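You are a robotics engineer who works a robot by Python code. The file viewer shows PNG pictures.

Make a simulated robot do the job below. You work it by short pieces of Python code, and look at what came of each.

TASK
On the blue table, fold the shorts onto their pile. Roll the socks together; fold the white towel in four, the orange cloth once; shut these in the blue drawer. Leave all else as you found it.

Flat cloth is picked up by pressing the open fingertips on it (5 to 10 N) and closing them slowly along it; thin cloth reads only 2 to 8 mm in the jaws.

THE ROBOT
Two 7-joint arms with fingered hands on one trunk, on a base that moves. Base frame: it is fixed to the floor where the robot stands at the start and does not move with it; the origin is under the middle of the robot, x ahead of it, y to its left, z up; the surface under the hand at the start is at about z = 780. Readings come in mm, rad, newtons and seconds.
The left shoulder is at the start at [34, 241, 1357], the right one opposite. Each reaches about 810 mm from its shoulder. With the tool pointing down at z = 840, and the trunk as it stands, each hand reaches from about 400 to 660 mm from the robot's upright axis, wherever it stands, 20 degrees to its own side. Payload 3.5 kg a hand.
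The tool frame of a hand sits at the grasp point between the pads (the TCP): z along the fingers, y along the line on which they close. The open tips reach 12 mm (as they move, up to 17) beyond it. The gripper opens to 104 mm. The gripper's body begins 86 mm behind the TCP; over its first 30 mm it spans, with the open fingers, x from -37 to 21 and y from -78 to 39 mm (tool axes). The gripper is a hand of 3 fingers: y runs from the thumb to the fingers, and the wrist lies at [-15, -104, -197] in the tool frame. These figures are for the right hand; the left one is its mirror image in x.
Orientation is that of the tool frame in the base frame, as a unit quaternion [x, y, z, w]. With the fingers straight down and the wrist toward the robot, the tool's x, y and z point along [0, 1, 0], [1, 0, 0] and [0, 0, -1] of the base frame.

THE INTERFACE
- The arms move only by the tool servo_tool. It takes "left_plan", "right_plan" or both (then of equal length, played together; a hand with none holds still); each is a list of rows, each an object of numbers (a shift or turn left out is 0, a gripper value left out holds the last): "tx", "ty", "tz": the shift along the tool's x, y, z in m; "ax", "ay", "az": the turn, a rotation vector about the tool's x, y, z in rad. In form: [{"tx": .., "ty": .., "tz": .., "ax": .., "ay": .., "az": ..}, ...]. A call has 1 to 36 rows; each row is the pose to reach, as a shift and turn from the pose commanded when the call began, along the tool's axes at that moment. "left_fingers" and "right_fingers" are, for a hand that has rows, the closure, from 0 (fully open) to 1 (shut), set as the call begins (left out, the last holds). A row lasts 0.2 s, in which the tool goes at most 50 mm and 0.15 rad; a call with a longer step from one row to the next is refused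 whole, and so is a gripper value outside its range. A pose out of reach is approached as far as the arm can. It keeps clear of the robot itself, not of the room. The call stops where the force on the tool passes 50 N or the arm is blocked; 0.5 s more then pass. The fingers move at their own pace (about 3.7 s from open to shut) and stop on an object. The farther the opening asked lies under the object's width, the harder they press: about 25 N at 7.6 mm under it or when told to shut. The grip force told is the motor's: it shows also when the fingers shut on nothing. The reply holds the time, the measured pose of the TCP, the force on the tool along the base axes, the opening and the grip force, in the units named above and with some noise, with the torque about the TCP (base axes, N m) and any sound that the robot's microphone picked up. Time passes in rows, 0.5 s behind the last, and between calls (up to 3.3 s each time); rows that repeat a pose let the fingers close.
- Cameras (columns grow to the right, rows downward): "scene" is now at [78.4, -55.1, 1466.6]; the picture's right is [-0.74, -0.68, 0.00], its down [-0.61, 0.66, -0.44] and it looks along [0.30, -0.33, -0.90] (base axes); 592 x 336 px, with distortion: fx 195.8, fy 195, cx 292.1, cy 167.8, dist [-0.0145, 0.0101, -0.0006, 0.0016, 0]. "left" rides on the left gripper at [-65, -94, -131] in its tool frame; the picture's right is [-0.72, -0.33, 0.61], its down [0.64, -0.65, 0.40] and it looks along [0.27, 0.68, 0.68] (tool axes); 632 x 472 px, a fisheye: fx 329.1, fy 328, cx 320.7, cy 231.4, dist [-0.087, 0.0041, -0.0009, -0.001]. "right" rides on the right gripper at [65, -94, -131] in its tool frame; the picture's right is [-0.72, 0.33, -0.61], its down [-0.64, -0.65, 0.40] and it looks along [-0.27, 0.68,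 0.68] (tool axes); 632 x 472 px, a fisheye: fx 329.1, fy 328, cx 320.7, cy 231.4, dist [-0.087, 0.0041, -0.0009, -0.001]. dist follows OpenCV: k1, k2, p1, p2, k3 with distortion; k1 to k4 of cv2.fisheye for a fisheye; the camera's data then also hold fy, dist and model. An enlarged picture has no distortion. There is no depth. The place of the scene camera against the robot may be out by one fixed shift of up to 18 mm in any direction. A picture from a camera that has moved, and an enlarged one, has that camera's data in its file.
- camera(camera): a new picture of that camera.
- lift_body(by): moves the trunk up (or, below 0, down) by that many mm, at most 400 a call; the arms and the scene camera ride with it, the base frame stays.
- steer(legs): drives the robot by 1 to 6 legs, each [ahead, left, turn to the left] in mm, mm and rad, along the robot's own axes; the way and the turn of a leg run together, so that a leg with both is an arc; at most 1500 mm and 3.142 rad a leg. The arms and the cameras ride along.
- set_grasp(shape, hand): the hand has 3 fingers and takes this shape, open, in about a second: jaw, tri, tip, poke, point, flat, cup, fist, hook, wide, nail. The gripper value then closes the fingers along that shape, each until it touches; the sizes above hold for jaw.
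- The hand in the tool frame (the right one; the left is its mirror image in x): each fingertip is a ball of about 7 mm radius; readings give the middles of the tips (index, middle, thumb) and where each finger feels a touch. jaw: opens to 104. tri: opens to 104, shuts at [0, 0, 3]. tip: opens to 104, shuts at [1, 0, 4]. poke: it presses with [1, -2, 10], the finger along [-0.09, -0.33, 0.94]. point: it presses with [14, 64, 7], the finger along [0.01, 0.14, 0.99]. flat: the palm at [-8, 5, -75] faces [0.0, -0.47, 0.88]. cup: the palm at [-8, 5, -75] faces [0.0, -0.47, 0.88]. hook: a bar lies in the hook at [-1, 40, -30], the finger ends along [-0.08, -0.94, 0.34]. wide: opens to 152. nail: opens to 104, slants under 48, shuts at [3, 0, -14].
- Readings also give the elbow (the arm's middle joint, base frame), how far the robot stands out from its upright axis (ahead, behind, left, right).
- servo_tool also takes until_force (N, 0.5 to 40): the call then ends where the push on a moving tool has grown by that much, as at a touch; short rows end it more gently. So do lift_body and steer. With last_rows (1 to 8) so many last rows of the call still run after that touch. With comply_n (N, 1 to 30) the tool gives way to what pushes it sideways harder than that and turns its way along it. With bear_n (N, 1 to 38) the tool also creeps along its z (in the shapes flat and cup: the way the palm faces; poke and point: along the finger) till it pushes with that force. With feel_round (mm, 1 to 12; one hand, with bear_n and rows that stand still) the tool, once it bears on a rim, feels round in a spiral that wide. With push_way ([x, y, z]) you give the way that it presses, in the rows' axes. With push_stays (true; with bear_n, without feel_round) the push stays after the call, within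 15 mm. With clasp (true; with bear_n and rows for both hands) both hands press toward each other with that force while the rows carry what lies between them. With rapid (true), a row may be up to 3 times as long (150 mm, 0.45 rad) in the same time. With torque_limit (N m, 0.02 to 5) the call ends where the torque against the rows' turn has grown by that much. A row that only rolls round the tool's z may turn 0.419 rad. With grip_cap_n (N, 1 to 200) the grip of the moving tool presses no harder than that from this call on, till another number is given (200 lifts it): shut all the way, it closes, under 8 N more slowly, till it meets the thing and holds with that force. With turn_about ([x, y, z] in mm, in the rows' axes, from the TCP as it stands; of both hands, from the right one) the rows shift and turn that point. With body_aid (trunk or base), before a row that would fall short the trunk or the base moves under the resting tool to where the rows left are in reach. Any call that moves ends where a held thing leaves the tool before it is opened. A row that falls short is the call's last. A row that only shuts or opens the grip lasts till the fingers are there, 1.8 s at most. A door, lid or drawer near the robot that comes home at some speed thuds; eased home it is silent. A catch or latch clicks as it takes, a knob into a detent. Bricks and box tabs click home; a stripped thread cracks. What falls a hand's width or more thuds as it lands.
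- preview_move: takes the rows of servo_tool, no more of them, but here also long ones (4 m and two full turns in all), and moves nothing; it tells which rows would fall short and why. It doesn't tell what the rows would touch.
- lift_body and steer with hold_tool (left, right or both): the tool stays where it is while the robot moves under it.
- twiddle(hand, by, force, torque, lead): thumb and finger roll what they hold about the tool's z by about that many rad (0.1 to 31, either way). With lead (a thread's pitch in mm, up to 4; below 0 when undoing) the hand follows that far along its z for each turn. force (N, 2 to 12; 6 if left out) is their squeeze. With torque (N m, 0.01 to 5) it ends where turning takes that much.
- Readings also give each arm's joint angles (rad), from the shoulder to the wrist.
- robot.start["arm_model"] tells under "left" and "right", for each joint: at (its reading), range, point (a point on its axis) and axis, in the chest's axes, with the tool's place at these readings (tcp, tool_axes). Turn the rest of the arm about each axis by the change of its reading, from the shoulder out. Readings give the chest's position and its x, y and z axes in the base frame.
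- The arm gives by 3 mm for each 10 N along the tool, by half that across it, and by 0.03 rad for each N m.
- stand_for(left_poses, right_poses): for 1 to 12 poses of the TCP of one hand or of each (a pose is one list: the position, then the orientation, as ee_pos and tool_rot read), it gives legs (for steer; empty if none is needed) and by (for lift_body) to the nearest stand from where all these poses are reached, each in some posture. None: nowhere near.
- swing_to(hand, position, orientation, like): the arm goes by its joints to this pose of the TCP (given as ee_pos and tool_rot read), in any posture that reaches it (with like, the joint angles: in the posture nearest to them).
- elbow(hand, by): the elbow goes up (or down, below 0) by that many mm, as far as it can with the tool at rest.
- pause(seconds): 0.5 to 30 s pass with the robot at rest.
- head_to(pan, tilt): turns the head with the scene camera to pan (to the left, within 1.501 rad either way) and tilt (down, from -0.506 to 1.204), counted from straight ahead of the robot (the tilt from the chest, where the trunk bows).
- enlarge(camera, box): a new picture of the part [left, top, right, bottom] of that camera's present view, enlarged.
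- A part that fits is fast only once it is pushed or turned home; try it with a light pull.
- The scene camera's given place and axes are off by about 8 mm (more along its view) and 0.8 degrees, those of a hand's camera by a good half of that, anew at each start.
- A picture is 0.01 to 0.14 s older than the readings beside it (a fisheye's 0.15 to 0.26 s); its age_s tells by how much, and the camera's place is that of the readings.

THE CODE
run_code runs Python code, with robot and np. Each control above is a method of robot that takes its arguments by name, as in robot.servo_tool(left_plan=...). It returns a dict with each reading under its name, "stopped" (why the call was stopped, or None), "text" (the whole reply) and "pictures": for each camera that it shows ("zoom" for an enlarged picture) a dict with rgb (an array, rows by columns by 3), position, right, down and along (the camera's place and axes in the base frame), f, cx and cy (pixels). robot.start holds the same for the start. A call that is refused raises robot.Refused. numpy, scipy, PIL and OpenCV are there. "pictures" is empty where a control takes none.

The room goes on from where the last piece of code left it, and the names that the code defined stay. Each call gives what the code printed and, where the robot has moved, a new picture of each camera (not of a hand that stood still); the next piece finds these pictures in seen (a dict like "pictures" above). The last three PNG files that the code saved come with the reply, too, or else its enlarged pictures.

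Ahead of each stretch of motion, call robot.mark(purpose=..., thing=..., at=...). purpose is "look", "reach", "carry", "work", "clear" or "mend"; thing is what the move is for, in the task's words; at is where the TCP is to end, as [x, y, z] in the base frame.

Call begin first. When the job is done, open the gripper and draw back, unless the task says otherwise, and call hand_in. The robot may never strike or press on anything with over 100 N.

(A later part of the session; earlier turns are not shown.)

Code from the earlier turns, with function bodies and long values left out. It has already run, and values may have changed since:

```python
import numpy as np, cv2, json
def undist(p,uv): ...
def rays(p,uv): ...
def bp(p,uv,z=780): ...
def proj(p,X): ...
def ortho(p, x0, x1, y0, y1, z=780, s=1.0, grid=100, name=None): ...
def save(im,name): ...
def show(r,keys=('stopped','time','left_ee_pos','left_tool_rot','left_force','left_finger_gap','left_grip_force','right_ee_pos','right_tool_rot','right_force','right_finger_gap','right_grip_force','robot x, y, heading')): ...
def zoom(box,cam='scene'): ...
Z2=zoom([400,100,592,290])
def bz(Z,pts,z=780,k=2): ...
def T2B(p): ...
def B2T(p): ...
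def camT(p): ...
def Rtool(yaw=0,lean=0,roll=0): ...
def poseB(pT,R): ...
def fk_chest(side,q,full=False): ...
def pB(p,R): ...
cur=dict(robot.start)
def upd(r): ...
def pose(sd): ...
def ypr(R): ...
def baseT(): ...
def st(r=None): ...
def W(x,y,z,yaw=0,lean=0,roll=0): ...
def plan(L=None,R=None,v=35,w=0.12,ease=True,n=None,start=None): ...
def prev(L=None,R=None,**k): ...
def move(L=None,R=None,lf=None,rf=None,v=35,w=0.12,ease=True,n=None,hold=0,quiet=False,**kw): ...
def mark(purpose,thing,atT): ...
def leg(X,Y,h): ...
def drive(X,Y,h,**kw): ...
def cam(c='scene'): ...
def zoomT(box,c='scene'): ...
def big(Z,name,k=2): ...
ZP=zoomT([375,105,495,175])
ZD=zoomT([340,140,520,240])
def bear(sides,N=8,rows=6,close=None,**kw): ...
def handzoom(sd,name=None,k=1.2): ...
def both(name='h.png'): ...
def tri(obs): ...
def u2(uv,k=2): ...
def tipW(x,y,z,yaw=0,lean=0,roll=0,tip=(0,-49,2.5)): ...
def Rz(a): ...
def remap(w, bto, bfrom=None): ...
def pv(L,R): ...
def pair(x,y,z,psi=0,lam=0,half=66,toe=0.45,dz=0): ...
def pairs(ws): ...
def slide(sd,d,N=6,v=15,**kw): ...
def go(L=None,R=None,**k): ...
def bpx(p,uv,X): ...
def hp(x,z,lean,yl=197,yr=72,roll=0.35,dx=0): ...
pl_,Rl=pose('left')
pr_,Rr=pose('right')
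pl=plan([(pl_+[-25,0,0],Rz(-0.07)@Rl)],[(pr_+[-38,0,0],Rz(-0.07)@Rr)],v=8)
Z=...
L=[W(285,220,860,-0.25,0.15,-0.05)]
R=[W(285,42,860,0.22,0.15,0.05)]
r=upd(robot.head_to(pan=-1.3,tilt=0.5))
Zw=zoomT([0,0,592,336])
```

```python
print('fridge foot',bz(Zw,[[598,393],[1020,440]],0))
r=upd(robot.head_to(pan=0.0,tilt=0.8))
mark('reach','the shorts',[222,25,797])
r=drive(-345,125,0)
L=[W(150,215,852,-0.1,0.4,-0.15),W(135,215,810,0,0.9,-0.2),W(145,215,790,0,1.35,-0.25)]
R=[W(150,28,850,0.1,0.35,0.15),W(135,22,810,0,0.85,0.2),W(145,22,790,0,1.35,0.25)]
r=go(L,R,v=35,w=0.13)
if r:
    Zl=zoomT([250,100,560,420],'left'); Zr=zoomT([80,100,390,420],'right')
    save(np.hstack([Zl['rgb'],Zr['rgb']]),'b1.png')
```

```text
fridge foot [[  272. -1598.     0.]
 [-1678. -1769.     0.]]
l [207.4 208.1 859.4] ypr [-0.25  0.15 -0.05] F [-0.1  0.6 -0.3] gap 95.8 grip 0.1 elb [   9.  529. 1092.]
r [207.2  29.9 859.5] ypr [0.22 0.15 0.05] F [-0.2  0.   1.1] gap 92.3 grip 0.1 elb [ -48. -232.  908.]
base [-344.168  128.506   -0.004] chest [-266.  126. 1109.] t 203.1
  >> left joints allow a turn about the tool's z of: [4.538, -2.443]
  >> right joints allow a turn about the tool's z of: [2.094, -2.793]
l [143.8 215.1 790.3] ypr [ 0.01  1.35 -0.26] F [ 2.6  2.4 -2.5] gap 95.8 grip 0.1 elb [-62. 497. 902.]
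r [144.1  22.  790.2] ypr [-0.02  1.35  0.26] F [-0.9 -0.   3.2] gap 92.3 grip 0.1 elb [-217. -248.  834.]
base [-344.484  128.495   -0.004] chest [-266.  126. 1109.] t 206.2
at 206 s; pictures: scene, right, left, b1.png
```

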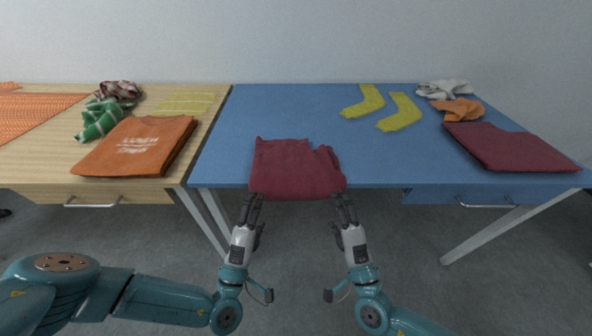

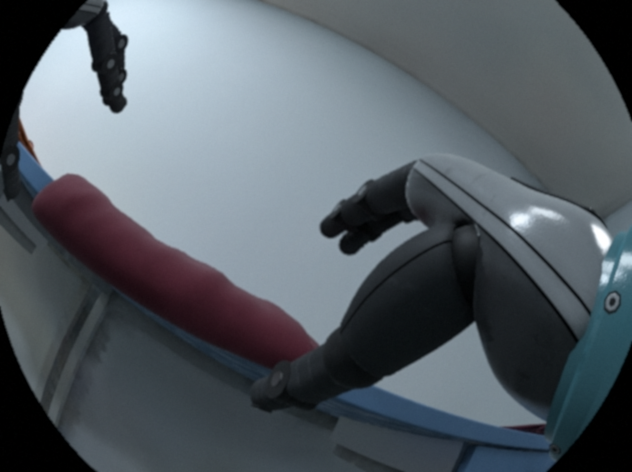

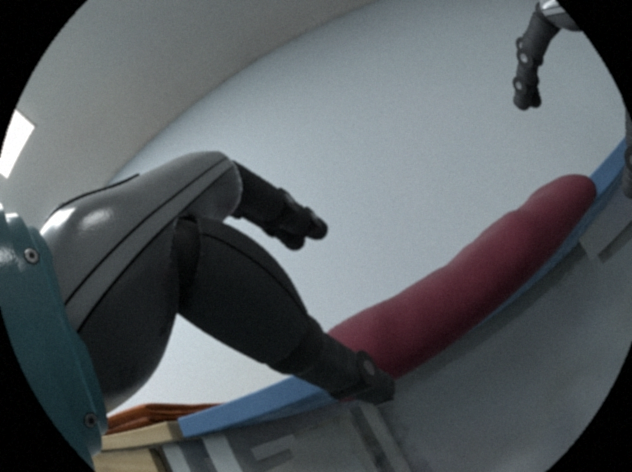

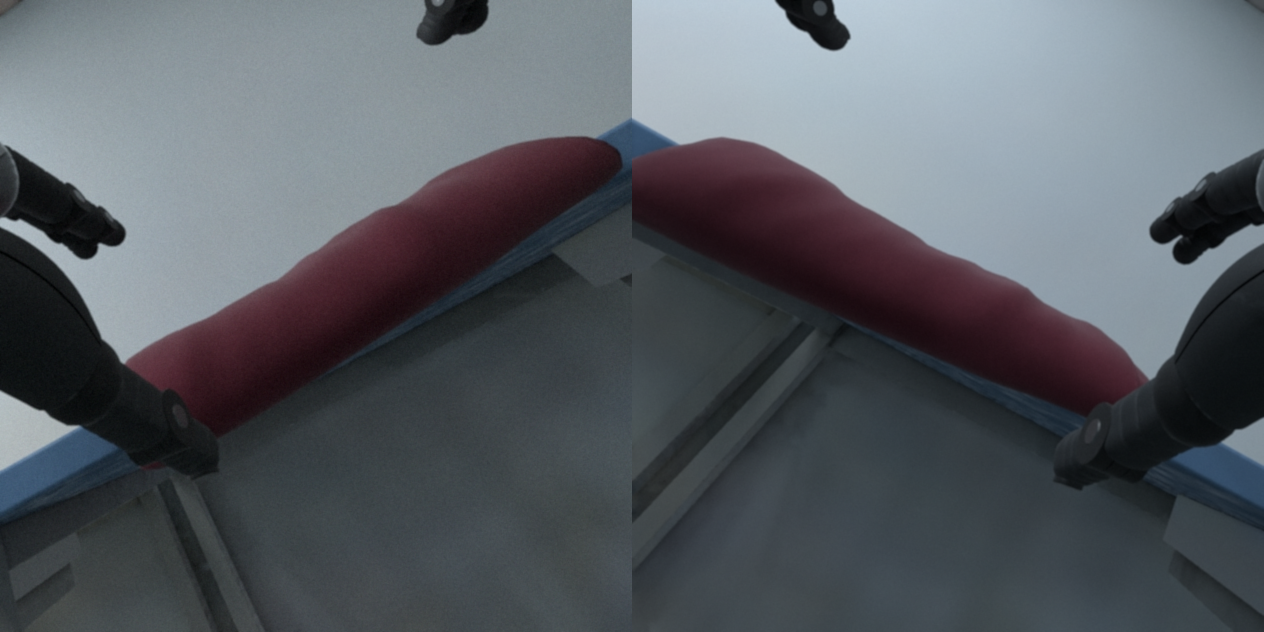

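```python
print('lower',bpx(Zl,[[220,435],[350,358],[480,272],[600,185]],205).round(),bpx(Zr,[[10,228],[150,295],[300,355],[450,412]],205).round())
print('upper',bpx(Zl,[[135,355],[280,280],[420,192],[540,140]],195).round(),bpx(Zr,[[90,138],[230,205],[380,280],[490,350]],195).round())
```

```text
lower [[205. 211. 734.]
 [205. 139. 736.]
 [205.  68. 742.]
 [205.   3. 749.]] [[205. 225. 729.]
 [205. 163. 732.]
 [205.  93. 739.]
 [205.  16. 749.]]
upper [[195. 230. 786.]
 [195. 145. 782.]
 [195.  64. 785.]
 [195.   9. 778.]] [[195. 231. 777.]
 [195. 163. 782.]
 [195.  82. 787.]
 [195.  13. 784.]]
at 206 s; pictures: none, as the robot has not moved
```

```python
L=[W(158,215,770,0,1.4,-0.25),W(222,212,768,0,1.4,-0.25)]
R=[W(158,26,783,0,1.4,0.25),W(222,30,782,0,1.4,0.25)]
r=go(L,R,v=16,lf=0,rf=0)
if r and not r['stopped']:
    Zl=zoomT([250,100,560,420],'left'); Zr=zoomT([80,100,390,420],'right')
    save(np.hstack([Zl['rgb'],Zr['rgb']]),'b1.png')
```

```text
>> left joints allow a turn about the tool's z of: [5.061, -2.269]
  >> right joints allow a turn about the tool's z of: [1.92, -4.887]
l [223.1 211.5 768.1] ypr [ 0.02  1.39 -0.27] F [ 3.   2.3 -2.6] gap 102.6 grip 0.0 elb [-48. 461. 896.]
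r [222.4  30.  782. ] ypr [0.04 1.4  0.21] F [-0.7  0.5  3. ] gap 96.9 grip 0.1 elb [-158. -213.  832.]
base [-344.449  128.401   -0.004] chest [-266.  125. 1109.] t 208.3
at 209 s; pictures: scene, right, left, b1.png
```

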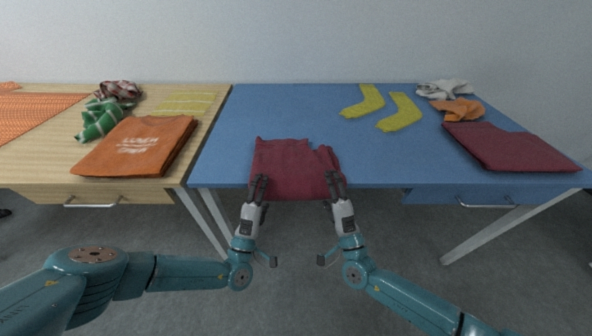

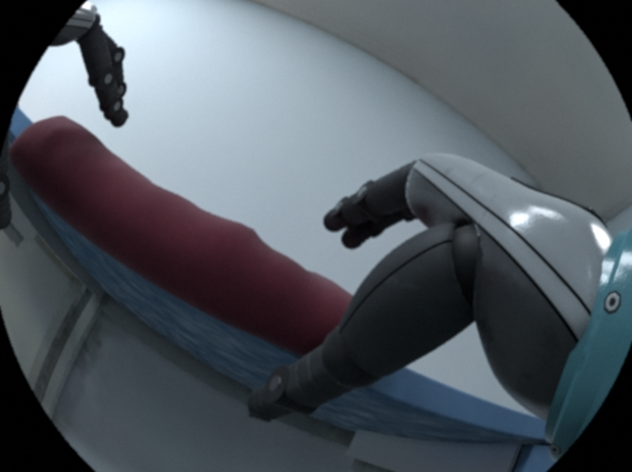

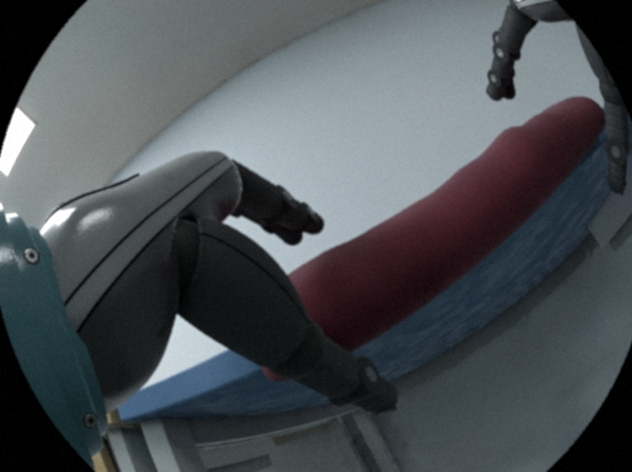

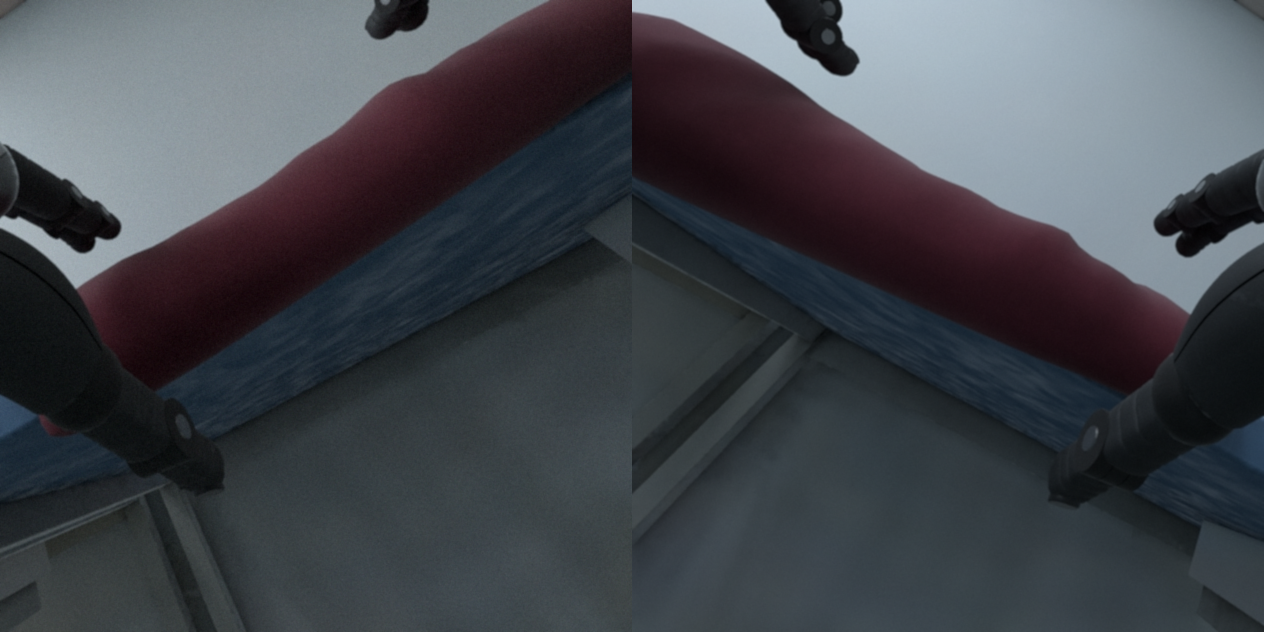

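```python
L=[W(222,212,797,0,1.4,-0.25)]; R=[W(222,30,797,0,1.4,0.25)]
r=move(L,R,lf=1,rf=1,n=10,hold=9)
print(cur['left_fingertips'],cur['right_fingertips'])
mark('carry','the shorts',[300,30,1060])
L,R=pairs([hp(222,835,1.3,212,30,0.25),hp(245,920,1.0,212,30,0.25)])
r=go(L,R,v=22)
Zl=zoomT([250,100,600,460],'left'); Zr=zoomT([40,100,390,460],'right')
save(np.hstack([Zl['rgb'],Zr['rgb']]),'b1.png')
```

```text
>> left_mean force: [3.3, 1.04, -3.19]
  >> right_mean force: [-1.1, 0.32, 3.2]
  >> left joints allow a turn about the tool's z of: [4.887, -2.443]
  >> right joints allow a turn about the tool's z of: [1.92, -4.887]
l [221.1 211.5 797. ] ypr [-0.04  1.4  -0.21] F [ 1.9  1.6 -2.9] gap 32.3 grip 7.4 elb [-40. 477. 912.]
r [222.3  30.6 796.8] ypr [-0.01  1.4   0.26] F [-0.9  0.9  3.4] gap 0.0 grip 24.6 elb [-160. -218.  833.]
base [-344.449  128.401   -0.004] chest [-266.  126. 1109.] t 215.2
[[-6.1, 55.8, 4.7], [12.0, 2.4, 4.7], [-0.7, -21.4, 4.0]] [[5.4, 0.7, 3.8], [-10.8, 2.5, 3.7], [-0.2, -17.4, 4.1]]
  >> left joints allow a turn about the tool's z of: [5.585, -2.269]
  >> right joints allow a turn about the tool's z of: [1.047, -2.269]
l [245.  210.6 918.6] ypr [-0.    1.   -0.25] F [ 1.7 -1.2 -3.8] gap 3.4 grip 25.0 elb [ -20.  541. 1004.]
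r [244.1  30.2 919. ] ypr [-0.01  1.    0.25] F [0.3 3.  2.1] gap 0.0 grip 25.1 elb [-135. -245.  855.]
base [-344.449  128.401   -0.004] chest [-266.  126. 1109.] t 217.7
at 218 s; pictures: scene, right, left, b1.png
```

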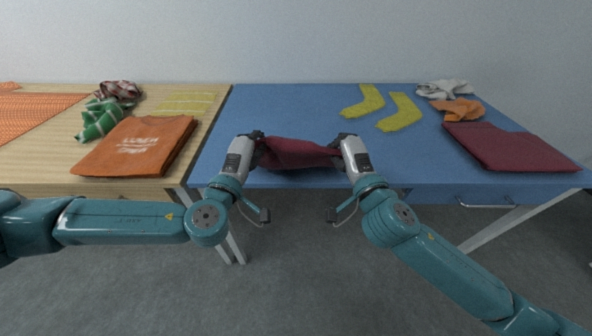

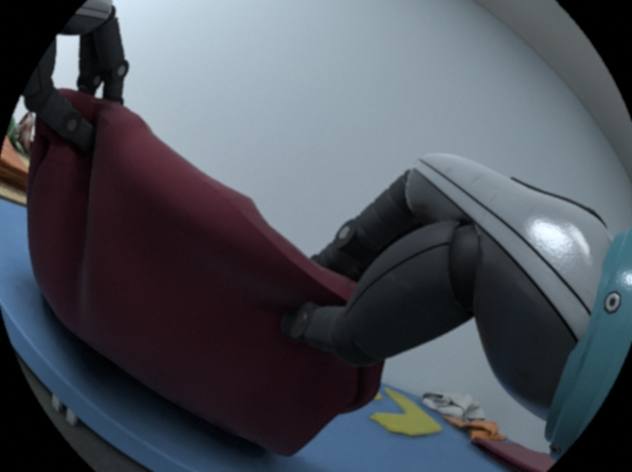

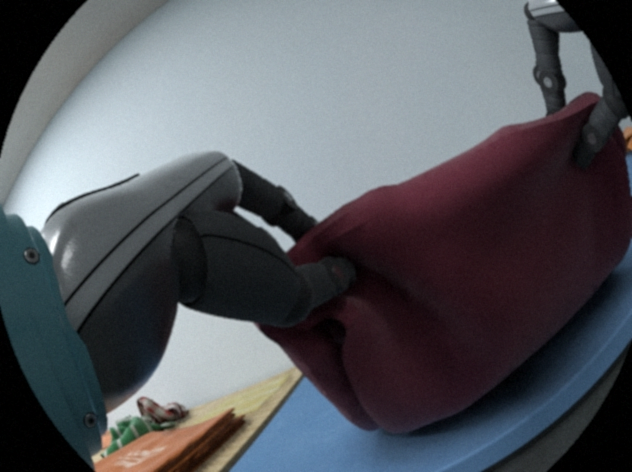

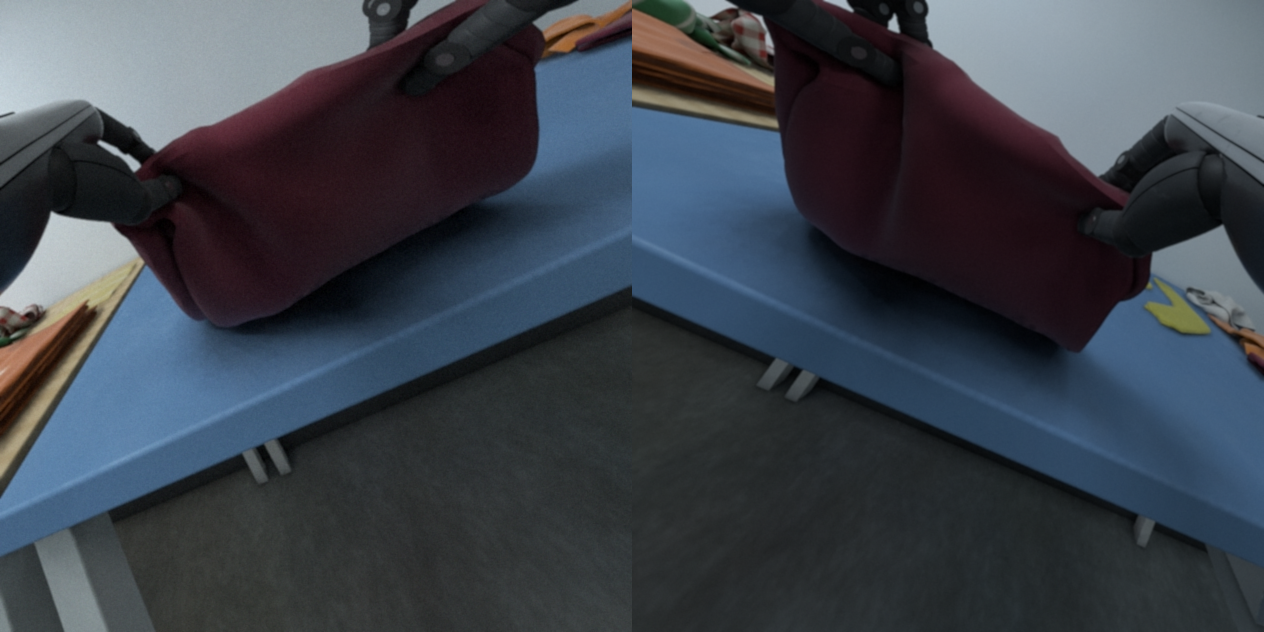

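```python
print(cur['left_fingertips'],cur['right_fingertips'])
r=upd(robot.lift_body(by=155)); st(r)
if not r['stopped']:
    mark('carry','the shorts',[330,-707,1075])
    r=drive(-262,-608,0)
    Z=zoomT([190,90,410,260]); big(Z,'b0.png')
```

```text
[[-5.4, 27.7, 4.0], [13.1, 3.9, 6.4], [-9.0, 7.3, -0.9]] [[6.3, 3.0, 4.4], [-10.1, 2.7, 4.1], [0.2, -14.7, 3.0]]
l [ 245.3  211.2 1072.1] ypr [-0.01  1.   -0.24] F [ 1.8 -0.9 -4.2] gap 3.4 grip 24.7 elb [-155.  472. 1013.]
r [ 245.5   30.3 1073.3] ypr [-0.01  1.    0.26] F [-0.3  3.3  2.1] gap 0.0 grip 25.1 elb [-200. -146.  975.]
base [-344.449  128.401   -0.004] chest [-313.  125. 1263.] t 220.3
l [ 330.4 -508.9 1073.4] ypr [ 0.    1.   -0.24] F [ 1.4 -0.9 -4.2] gap 3.4 grip 25.3 elb [ -72. -253. 1013.]
r [ 332.6 -689.8 1074.6] ypr [0.   1.   0.26] F [-0.6  2.7  1.7] gap 0.0 grip 24.8 elb [-109. -871.  976.]
base [-256.377 -598.8      0.012] chest [-227. -601. 1263.] t 224.8
at 225 s; pictures: scene, right, left, b0.png
```

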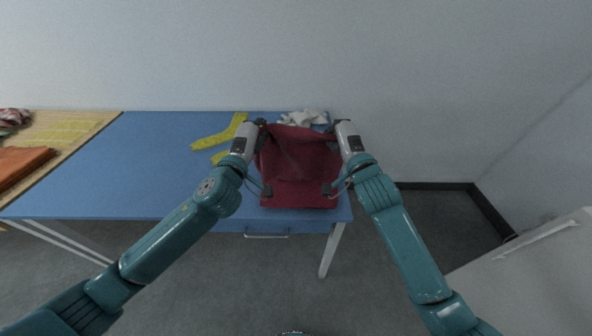

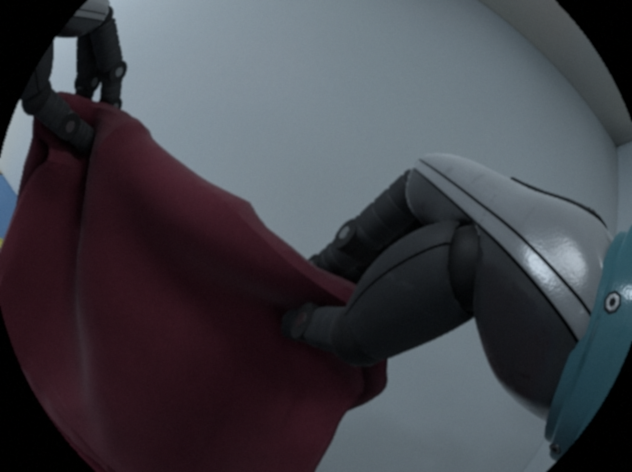

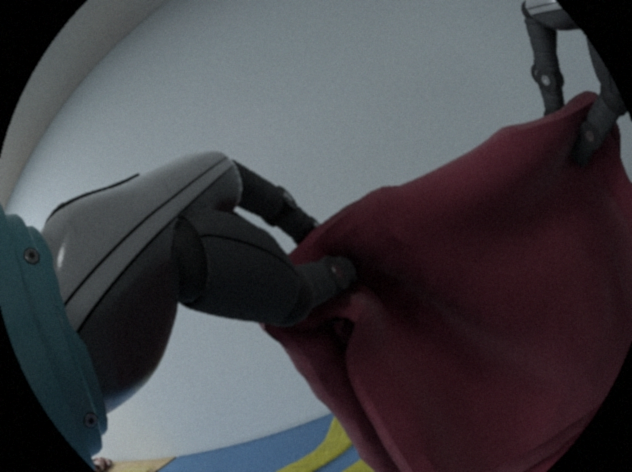

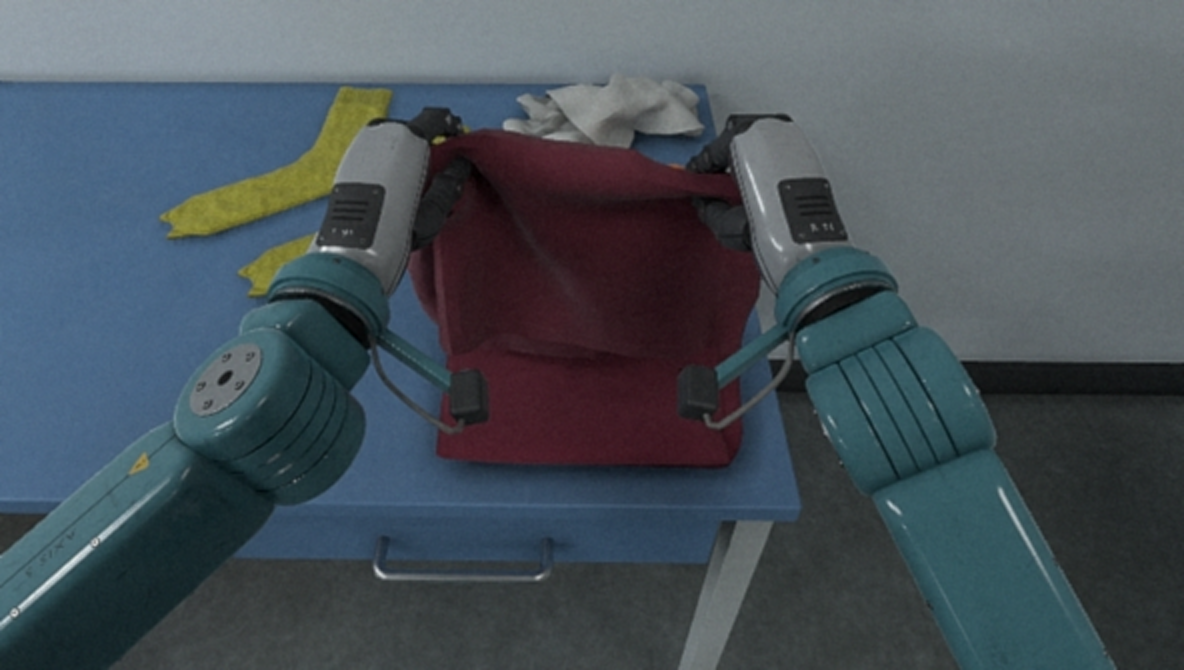

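```python
ZA=Z
print('pile near right top',tri([(ZP,u2([931,484])),(Z,u2([731,462]))]))
print('pile near left',tri([(ZP,u2([428,595])),(Z,u2([441,459]))]))
print('table FR corner',tri([(ZP,u2([1061,544])),(Z,u2([800,509]))]),bz(Z,[[800,509],[705,85]]))
print('pile far left',tri([(ZP,u2([111,212])),(camT(Z2),u2([610,320]))]),'far right',tri([(ZP,u2([428,144])),(camT(Z2),u2([788,333]))]))
print('handle right bend',tri([(ZD,u2([622,318])),(Z,u2([543,575]))]),'post',tri([(ZD,u2([594,274])),(Z,u2([546,541]))]))
print('hem',bpx(Z,u2([[445,350],[600,360],[735,355]]),365).round())
```

```text
pile near right top (array([ 276.1, -750. ,  803.8]), [2.0, 2.0])
pile near left (array([ 279.4, -485.5,  801.4]), [2.4, 2.4])
table FR corner (array([ 241. , -810. ,  782.7]), [2.0, 2.0]) [[ 240. -810.  780.]
 [ 978. -815.  780.]]
pile far left (array([ 546.9, -483.5,  794.7]), [0.6, 0.6]) far right (array([ 546.3, -670.5,  801.7]), [0.2, 0.2])
handle right bend (array([ 211. , -578.7,  707. ]), [0.5, 0.5]) post (array([ 245.1, -580.9,  708.9]), [1.0, 1.0])
hem [[ 365. -485.  851.]
 [ 365. -632.  838.]
 [ 365. -760.  846.]]
at 225 s; pictures: none, as the robot has not moved
```

```python
mark('carry','the shorts',[311,-703,826])
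def hq(x,z,lean): return hp(x,z,lean,-523,-703,0.25)
L,R=pairs([hq(440,1072,0.95),hq(520,1060,0.9)])
r=go(L,R,v=30,hold=2)
if r:
    L,R=pairs([hq(490,1020,0.9),hq(410,945,0.95),hq(345,872,0.98),hq(315,835,1.0)])
    r=go(L,R,v=20)
    Z=zoomT([200,110,400,260]); big(Z,'b0.png')
    ortho(Z,200,700,-850,-400,s=1.6,z=812,name='o1.png',grid=50);
```

```text
>> left_mean force: [1.8, -0.43, -3.92]
  >> right_mean force: [0.38, 2.21, 1.83]
  >> left joints allow a turn about the tool's z of: [0.873, -1.222]
  >> right joints allow a turn about the tool's z of: [0.524, -1.047]
l [ 520.1 -523.8 1059.7] ypr [-0.01  0.9  -0.25] F [ 2.   0.1 -4.1] gap 3.4 grip 24.6 elb [  47. -360. 1100.]
r [ 520.3 -702.9 1059.7] ypr [-0.    0.9   0.25] F [-0.5  2.3  1.8] gap 0.0 grip 25.5 elb [  38. -837. 1081.]
base [-256.272 -599.081    0.012] chest [-227. -601. 1263.] t 228.4
  >> left joints allow a turn about the tool's z of: [2.618, -0.873]
  >> right joints allow a turn about the tool's z of: [0.0, -2.618]
l [ 314.3 -524.2  835.8] ypr [ 0.01  1.   -0.26] F [ 2.4  0.1 -1.7] gap 3.4 grip 25.0 elb [-101. -319.  981.]
r [ 314.4 -702.8  835.3] ypr [0.   1.   0.25] F [-0.   3.   3.5] gap 0.0 grip 25.2 elb [-148. -822.  965.]
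base [-256.272 -599.081    0.012] chest [-227. -601. 1263.] t 233.1
at 234 s; pictures: scene, right, left, b0.png, o1.png
```

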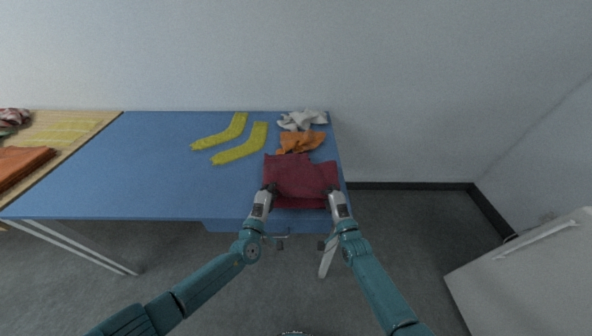

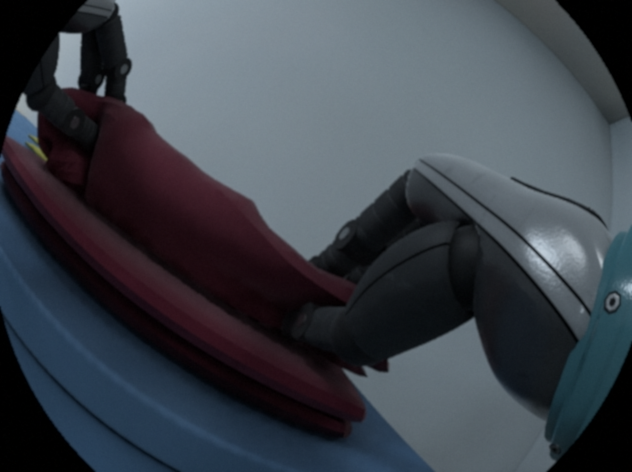

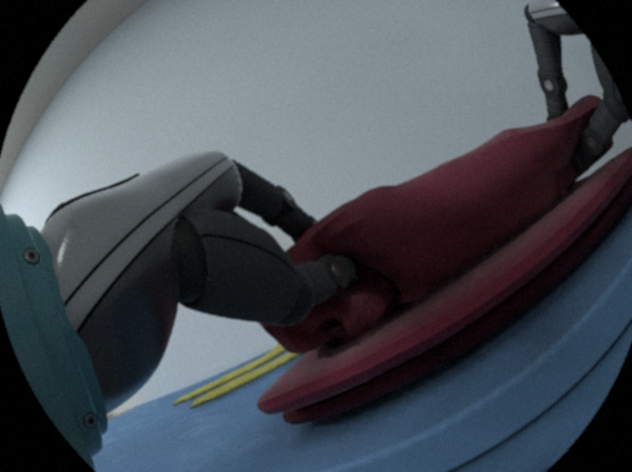

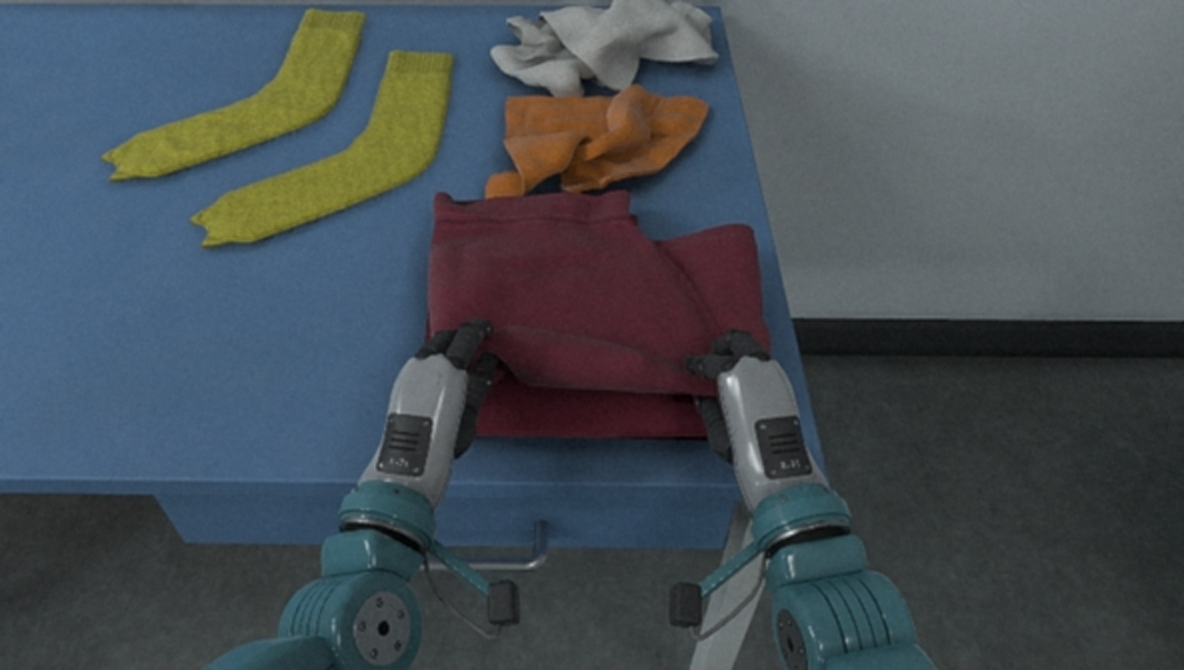

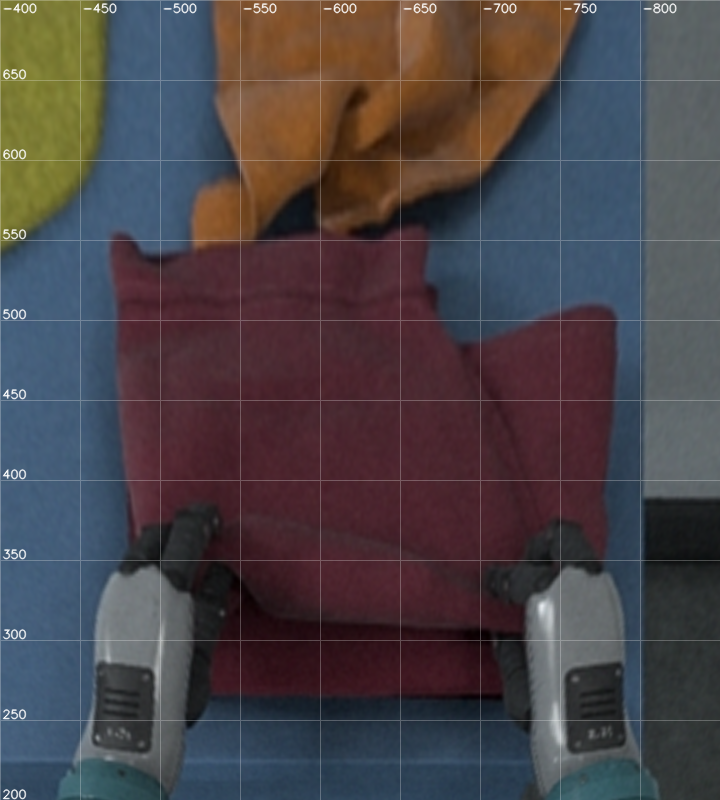

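```python
L,R=pairs([hq(298,832,1.05)])
r=go(L,R,v=8)
mark('clear','the shorts',[215,-703,850])
L,R=pairs([hq(296,843,1.05)])
r=go(L,R,lf=0.55,rf=0.55,n=7)
L,R=pairs([hq(262,843,1.1),hq(205,850,1.1)])
r=go(L,R,v=18)
Z=zoomT([220,120,380,240]); big(Z,'b0.png')
ortho(Z,200,700,-850,-400,s=1.6,z=812,name='o1.png',grid=50);
```

```text
>> left joints allow a turn about the tool's z of: [5.061, -0.873]
  >> right joints allow a turn about the tool's z of: [0.0, -2.618]
l [ 298.  -523.5  832.2] ypr [-0.01  1.04 -0.24] F [ 3.7 -0.5 -2. ] gap 3.4 grip 25.4 elb [-110. -316.  979.]
r [ 298.8 -702.9  832.4] ypr [0.   1.05 0.25] F [0.9 3.2 3.5] gap 0.0 grip 25.3 elb [-158. -824.  963.]
base [-256.272 -599.081    0.012] chest [-227. -600. 1263.] t 236.7
  >> left joints allow a turn about the tool's z of: [5.061, -0.873]
  >> right joints allow a turn about the tool's z of: [0.0, -2.443]
l [ 296.2 -522.5  843. ] ypr [ 0.02  1.05 -0.26] F [ 2.3  1.9 -2.6] gap 47.1 grip 0.0 elb [-115. -311.  978.]
r [ 295.1 -703.7  842.7] ypr [0.   1.05 0.25] F [-0.4  0.4  2. ] gap 47.1 grip 0.1 elb [-168. -825.  961.]
base [-256.272 -599.081    0.012] chest [-227. -601. 1263.] t 240.2
  >> left joints allow a turn about the tool's z of: [5.061, -1.047]
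  >> right joints allow a turn about the tool's z of: [0.0, -5.585]
l [ 205.  -522.6  849.9] ypr [-0.01  1.1  -0.24] F [ 2.8  2.1 -2.5] gap 47.1 grip 0.0 elb [-181. -280.  971.]
r [ 205.3 -703.1  850.1] ypr [-0.01  1.1   0.25] F [-0.7 -0.3  2.8] gap 46.7 grip 0.0 elb [-255. -828.  963.]
base [-256.272 -599.081    0.012] chest [-227. -601. 1263.] t 242.3
at 242 s; pictures: scene, right, left, b0.png, o1.png
```

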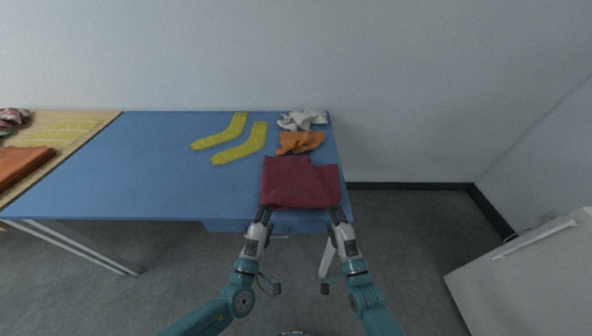

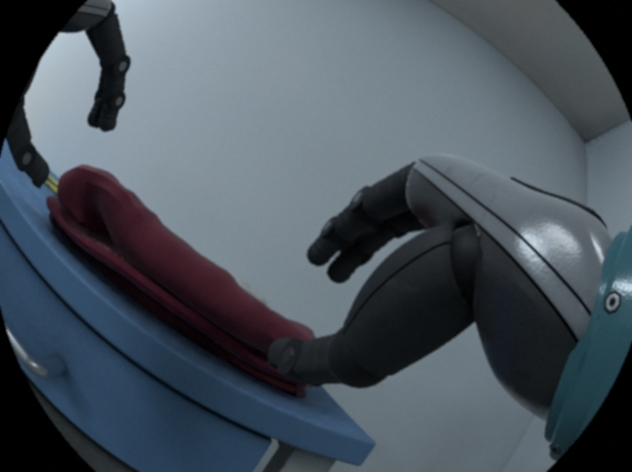

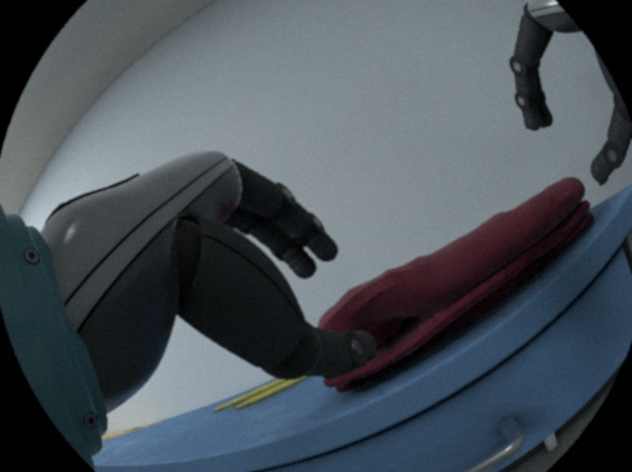

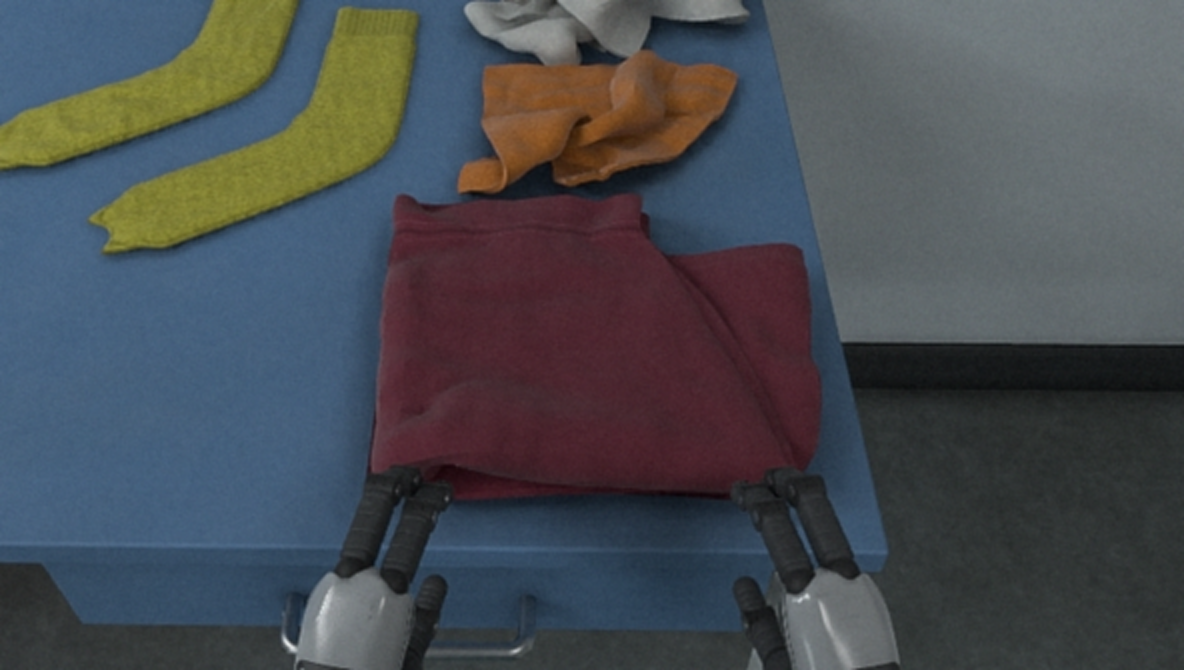

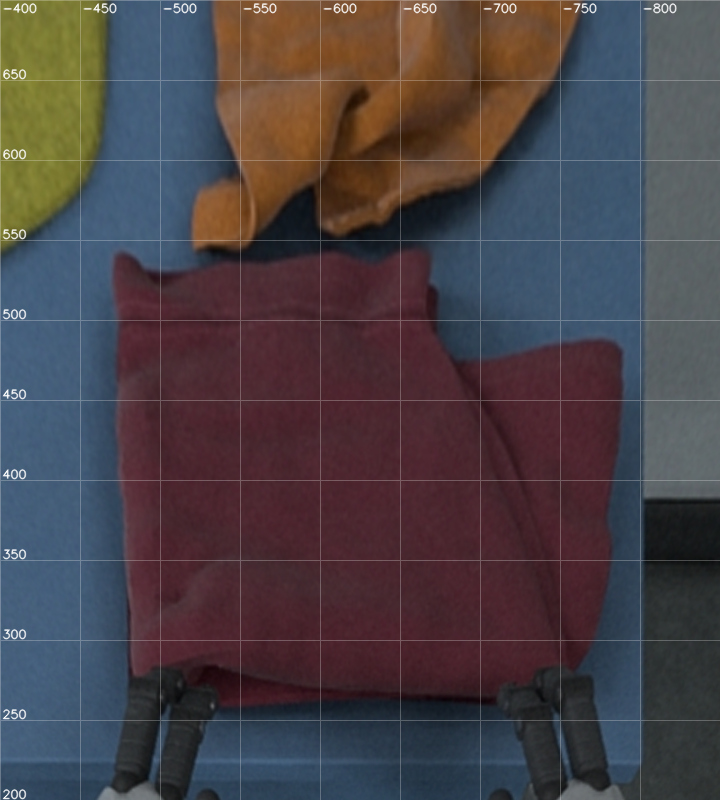

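```python
st()
Zl=zoomT([300,130,620,420],'left'); Zr=zoomT([30,130,350,420],'right')
save(np.hstack([Zl['rgb'],Zr['rgb']]),'b1.png')
PL=cam('left');PR=cam('right')
print('top line',bpx(PL,[[330,308],[370,283],[420,257],[500,216],[570,178]],305).round())
ZK=zoomT([180,100,340,175]); big(ZK,'b0.png')
ortho(ZK,450,1000,-850,-50,s=1.4,z=784,name='o1.png',grid=50);
```

```text
l [ 205.  -522.6  849.9] ypr [-0.01  1.1  -0.24] F [ 2.8  2.1 -2.5] gap 47.1 grip 0.0 elb [-181. -280.  971.]
r [ 205.3 -703.1  850.1] ypr [-0.01  1.1   0.25] F [-0.7 -0.3  2.8] gap 46.7 grip 0.0 elb [-255. -828.  963.]
base [-256.272 -599.081    0.012] chest [-227. -601. 1263.] t 242.3
top line [[ 305. -501.  850.]
 [ 305. -540.  851.]
 [ 305. -587.  847.]
 [ 305. -669.  837.]
 [ 305. -768.  822.]]
at 242 s; pictures: b1.png, b0.png, o1.png
```

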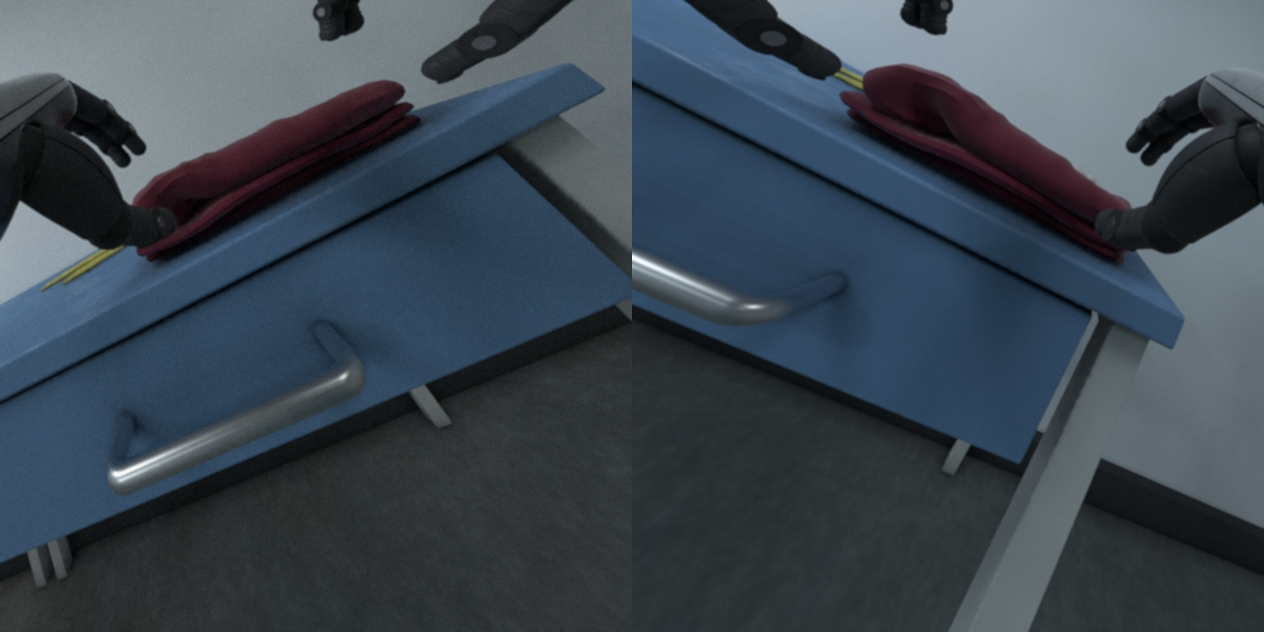

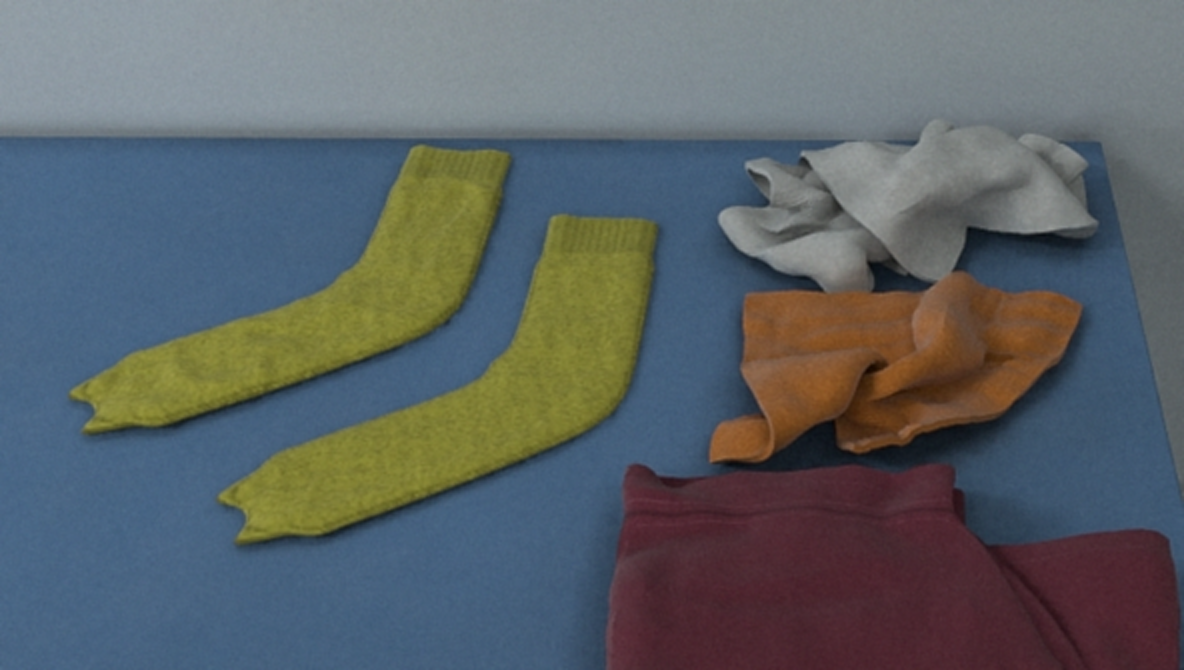

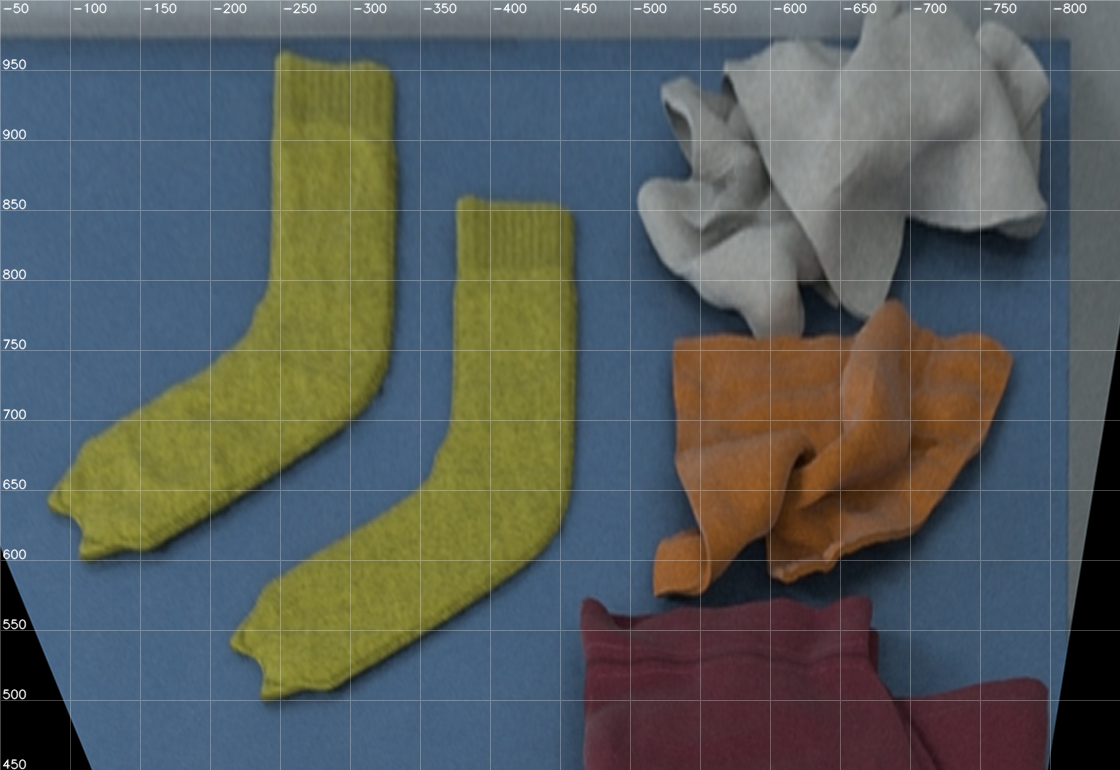

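```python
print('handle R bend',tri([(Zl,[350,378]),(Zr,[750-632,312])]),'post',tri([(Zl,[322,330]),(Zr,[838-632,283])]))
print('L bend',bpx(Zl,[[122,480]],207).round(),'drawer front corners',bpx(Zr,[[1095-632,312],[1022-632,463]],243).round())
mark('work','the shorts',[306,-540,828])
L=[W(225,-528,895,-0.2,0.75,-0.15),W(295,-538,888,-0.8,0.15,0),W(306,-540,830,-1.0,0,0)]
R=[W(205,-730,880,0,0.85,0.2),W(215,-800,905,0.1,0.4,0.1),W(230,-830,915,0.2,0.15,0.0)]
r=go(L,R,v=30,w=0.13)
if r:
    r=bear(['left'],4,rows=5)
    mark('reach','the socks',[662,-162,800])
    r=go([W(308,-538,870,-1.0),W(330,-500,920,-0.9)],None,v=35,lf=0.72)
    Z=zoomT([220,120,380,240]); big(Z,'b0.png')
```

```text
handle R bend (array([ 206.8, -570.5,  699.2]), [1.3, 1.3]) post (array([ 244. , -576.6,  699.8]), [1.3, 1.3])
L bend [[ 207. -425.  702.]] drawer front corners [[ 243. -737.  749.]
 [ 243. -739.  655.]]
  >> left joints allow a turn about the tool's z of: [0.524, 0.0]
  >> right joints allow a turn about the tool's z of: [1.047, -3.665]
l [ 305.6 -540.4  830.6] ypr [-1.    0.   -0.01] F [-0.3 -0.3  2.5] gap 47.1 grip 0.0 elb [  55. -288. 1132.]
r [ 229.8 -829.7  915.5] ypr [ 0.2   0.15 -0.  ] F [0.5 0.6 0.8] gap 46.7 grip 0.1 elb [-143. -945.  984.]
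base [-256.272 -599.081    0.012] chest [-228. -601. 1264.] t 245.7
  >> left_mean force: [-0.24, -0.19, 2.73]
  >> right_mean force: [0.38, 0.32, 0.72]
  >> left joints allow a turn about the tool's z of: [0.524, 0.0]
l [ 305.6 -540.3  828.7] ypr [-1.    0.   -0.01] F [ 0.1 -0.3  3. ] gap 46.7 grip 0.0 elb [  54. -289. 1131.]
r [ 229.9 -829.6  915.4] ypr [ 0.2   0.15 -0.  ] F [0.3 0.2 0.5] gap 46.7 grip 0.0 elb [-143. -945.  984.]
base [-256.272 -599.081    0.012] chest [-228. -601. 1264.] t 247.0
  >> left joints allow a turn about the tool's z of: [0.698, -2.269]
l [ 329.7 -500.   919.9] ypr [-0.9 -0.   0. ] F [-0.3  0.1 -0.2] gap 27.7 grip 0.0 elb [  59. -246. 1183.]
r [ 230.1 -829.6  915.4] ypr [ 0.2   0.15 -0.  ] F [0.6 0.4 0.6] gap 46.7 grip 0.0 elb [-144. -945.  984.]
base [-256.272 -599.081    0.012] chest [-227. -601. 1264.] t 248.7
at 249 s; pictures: scene, right, left, b0.png
```

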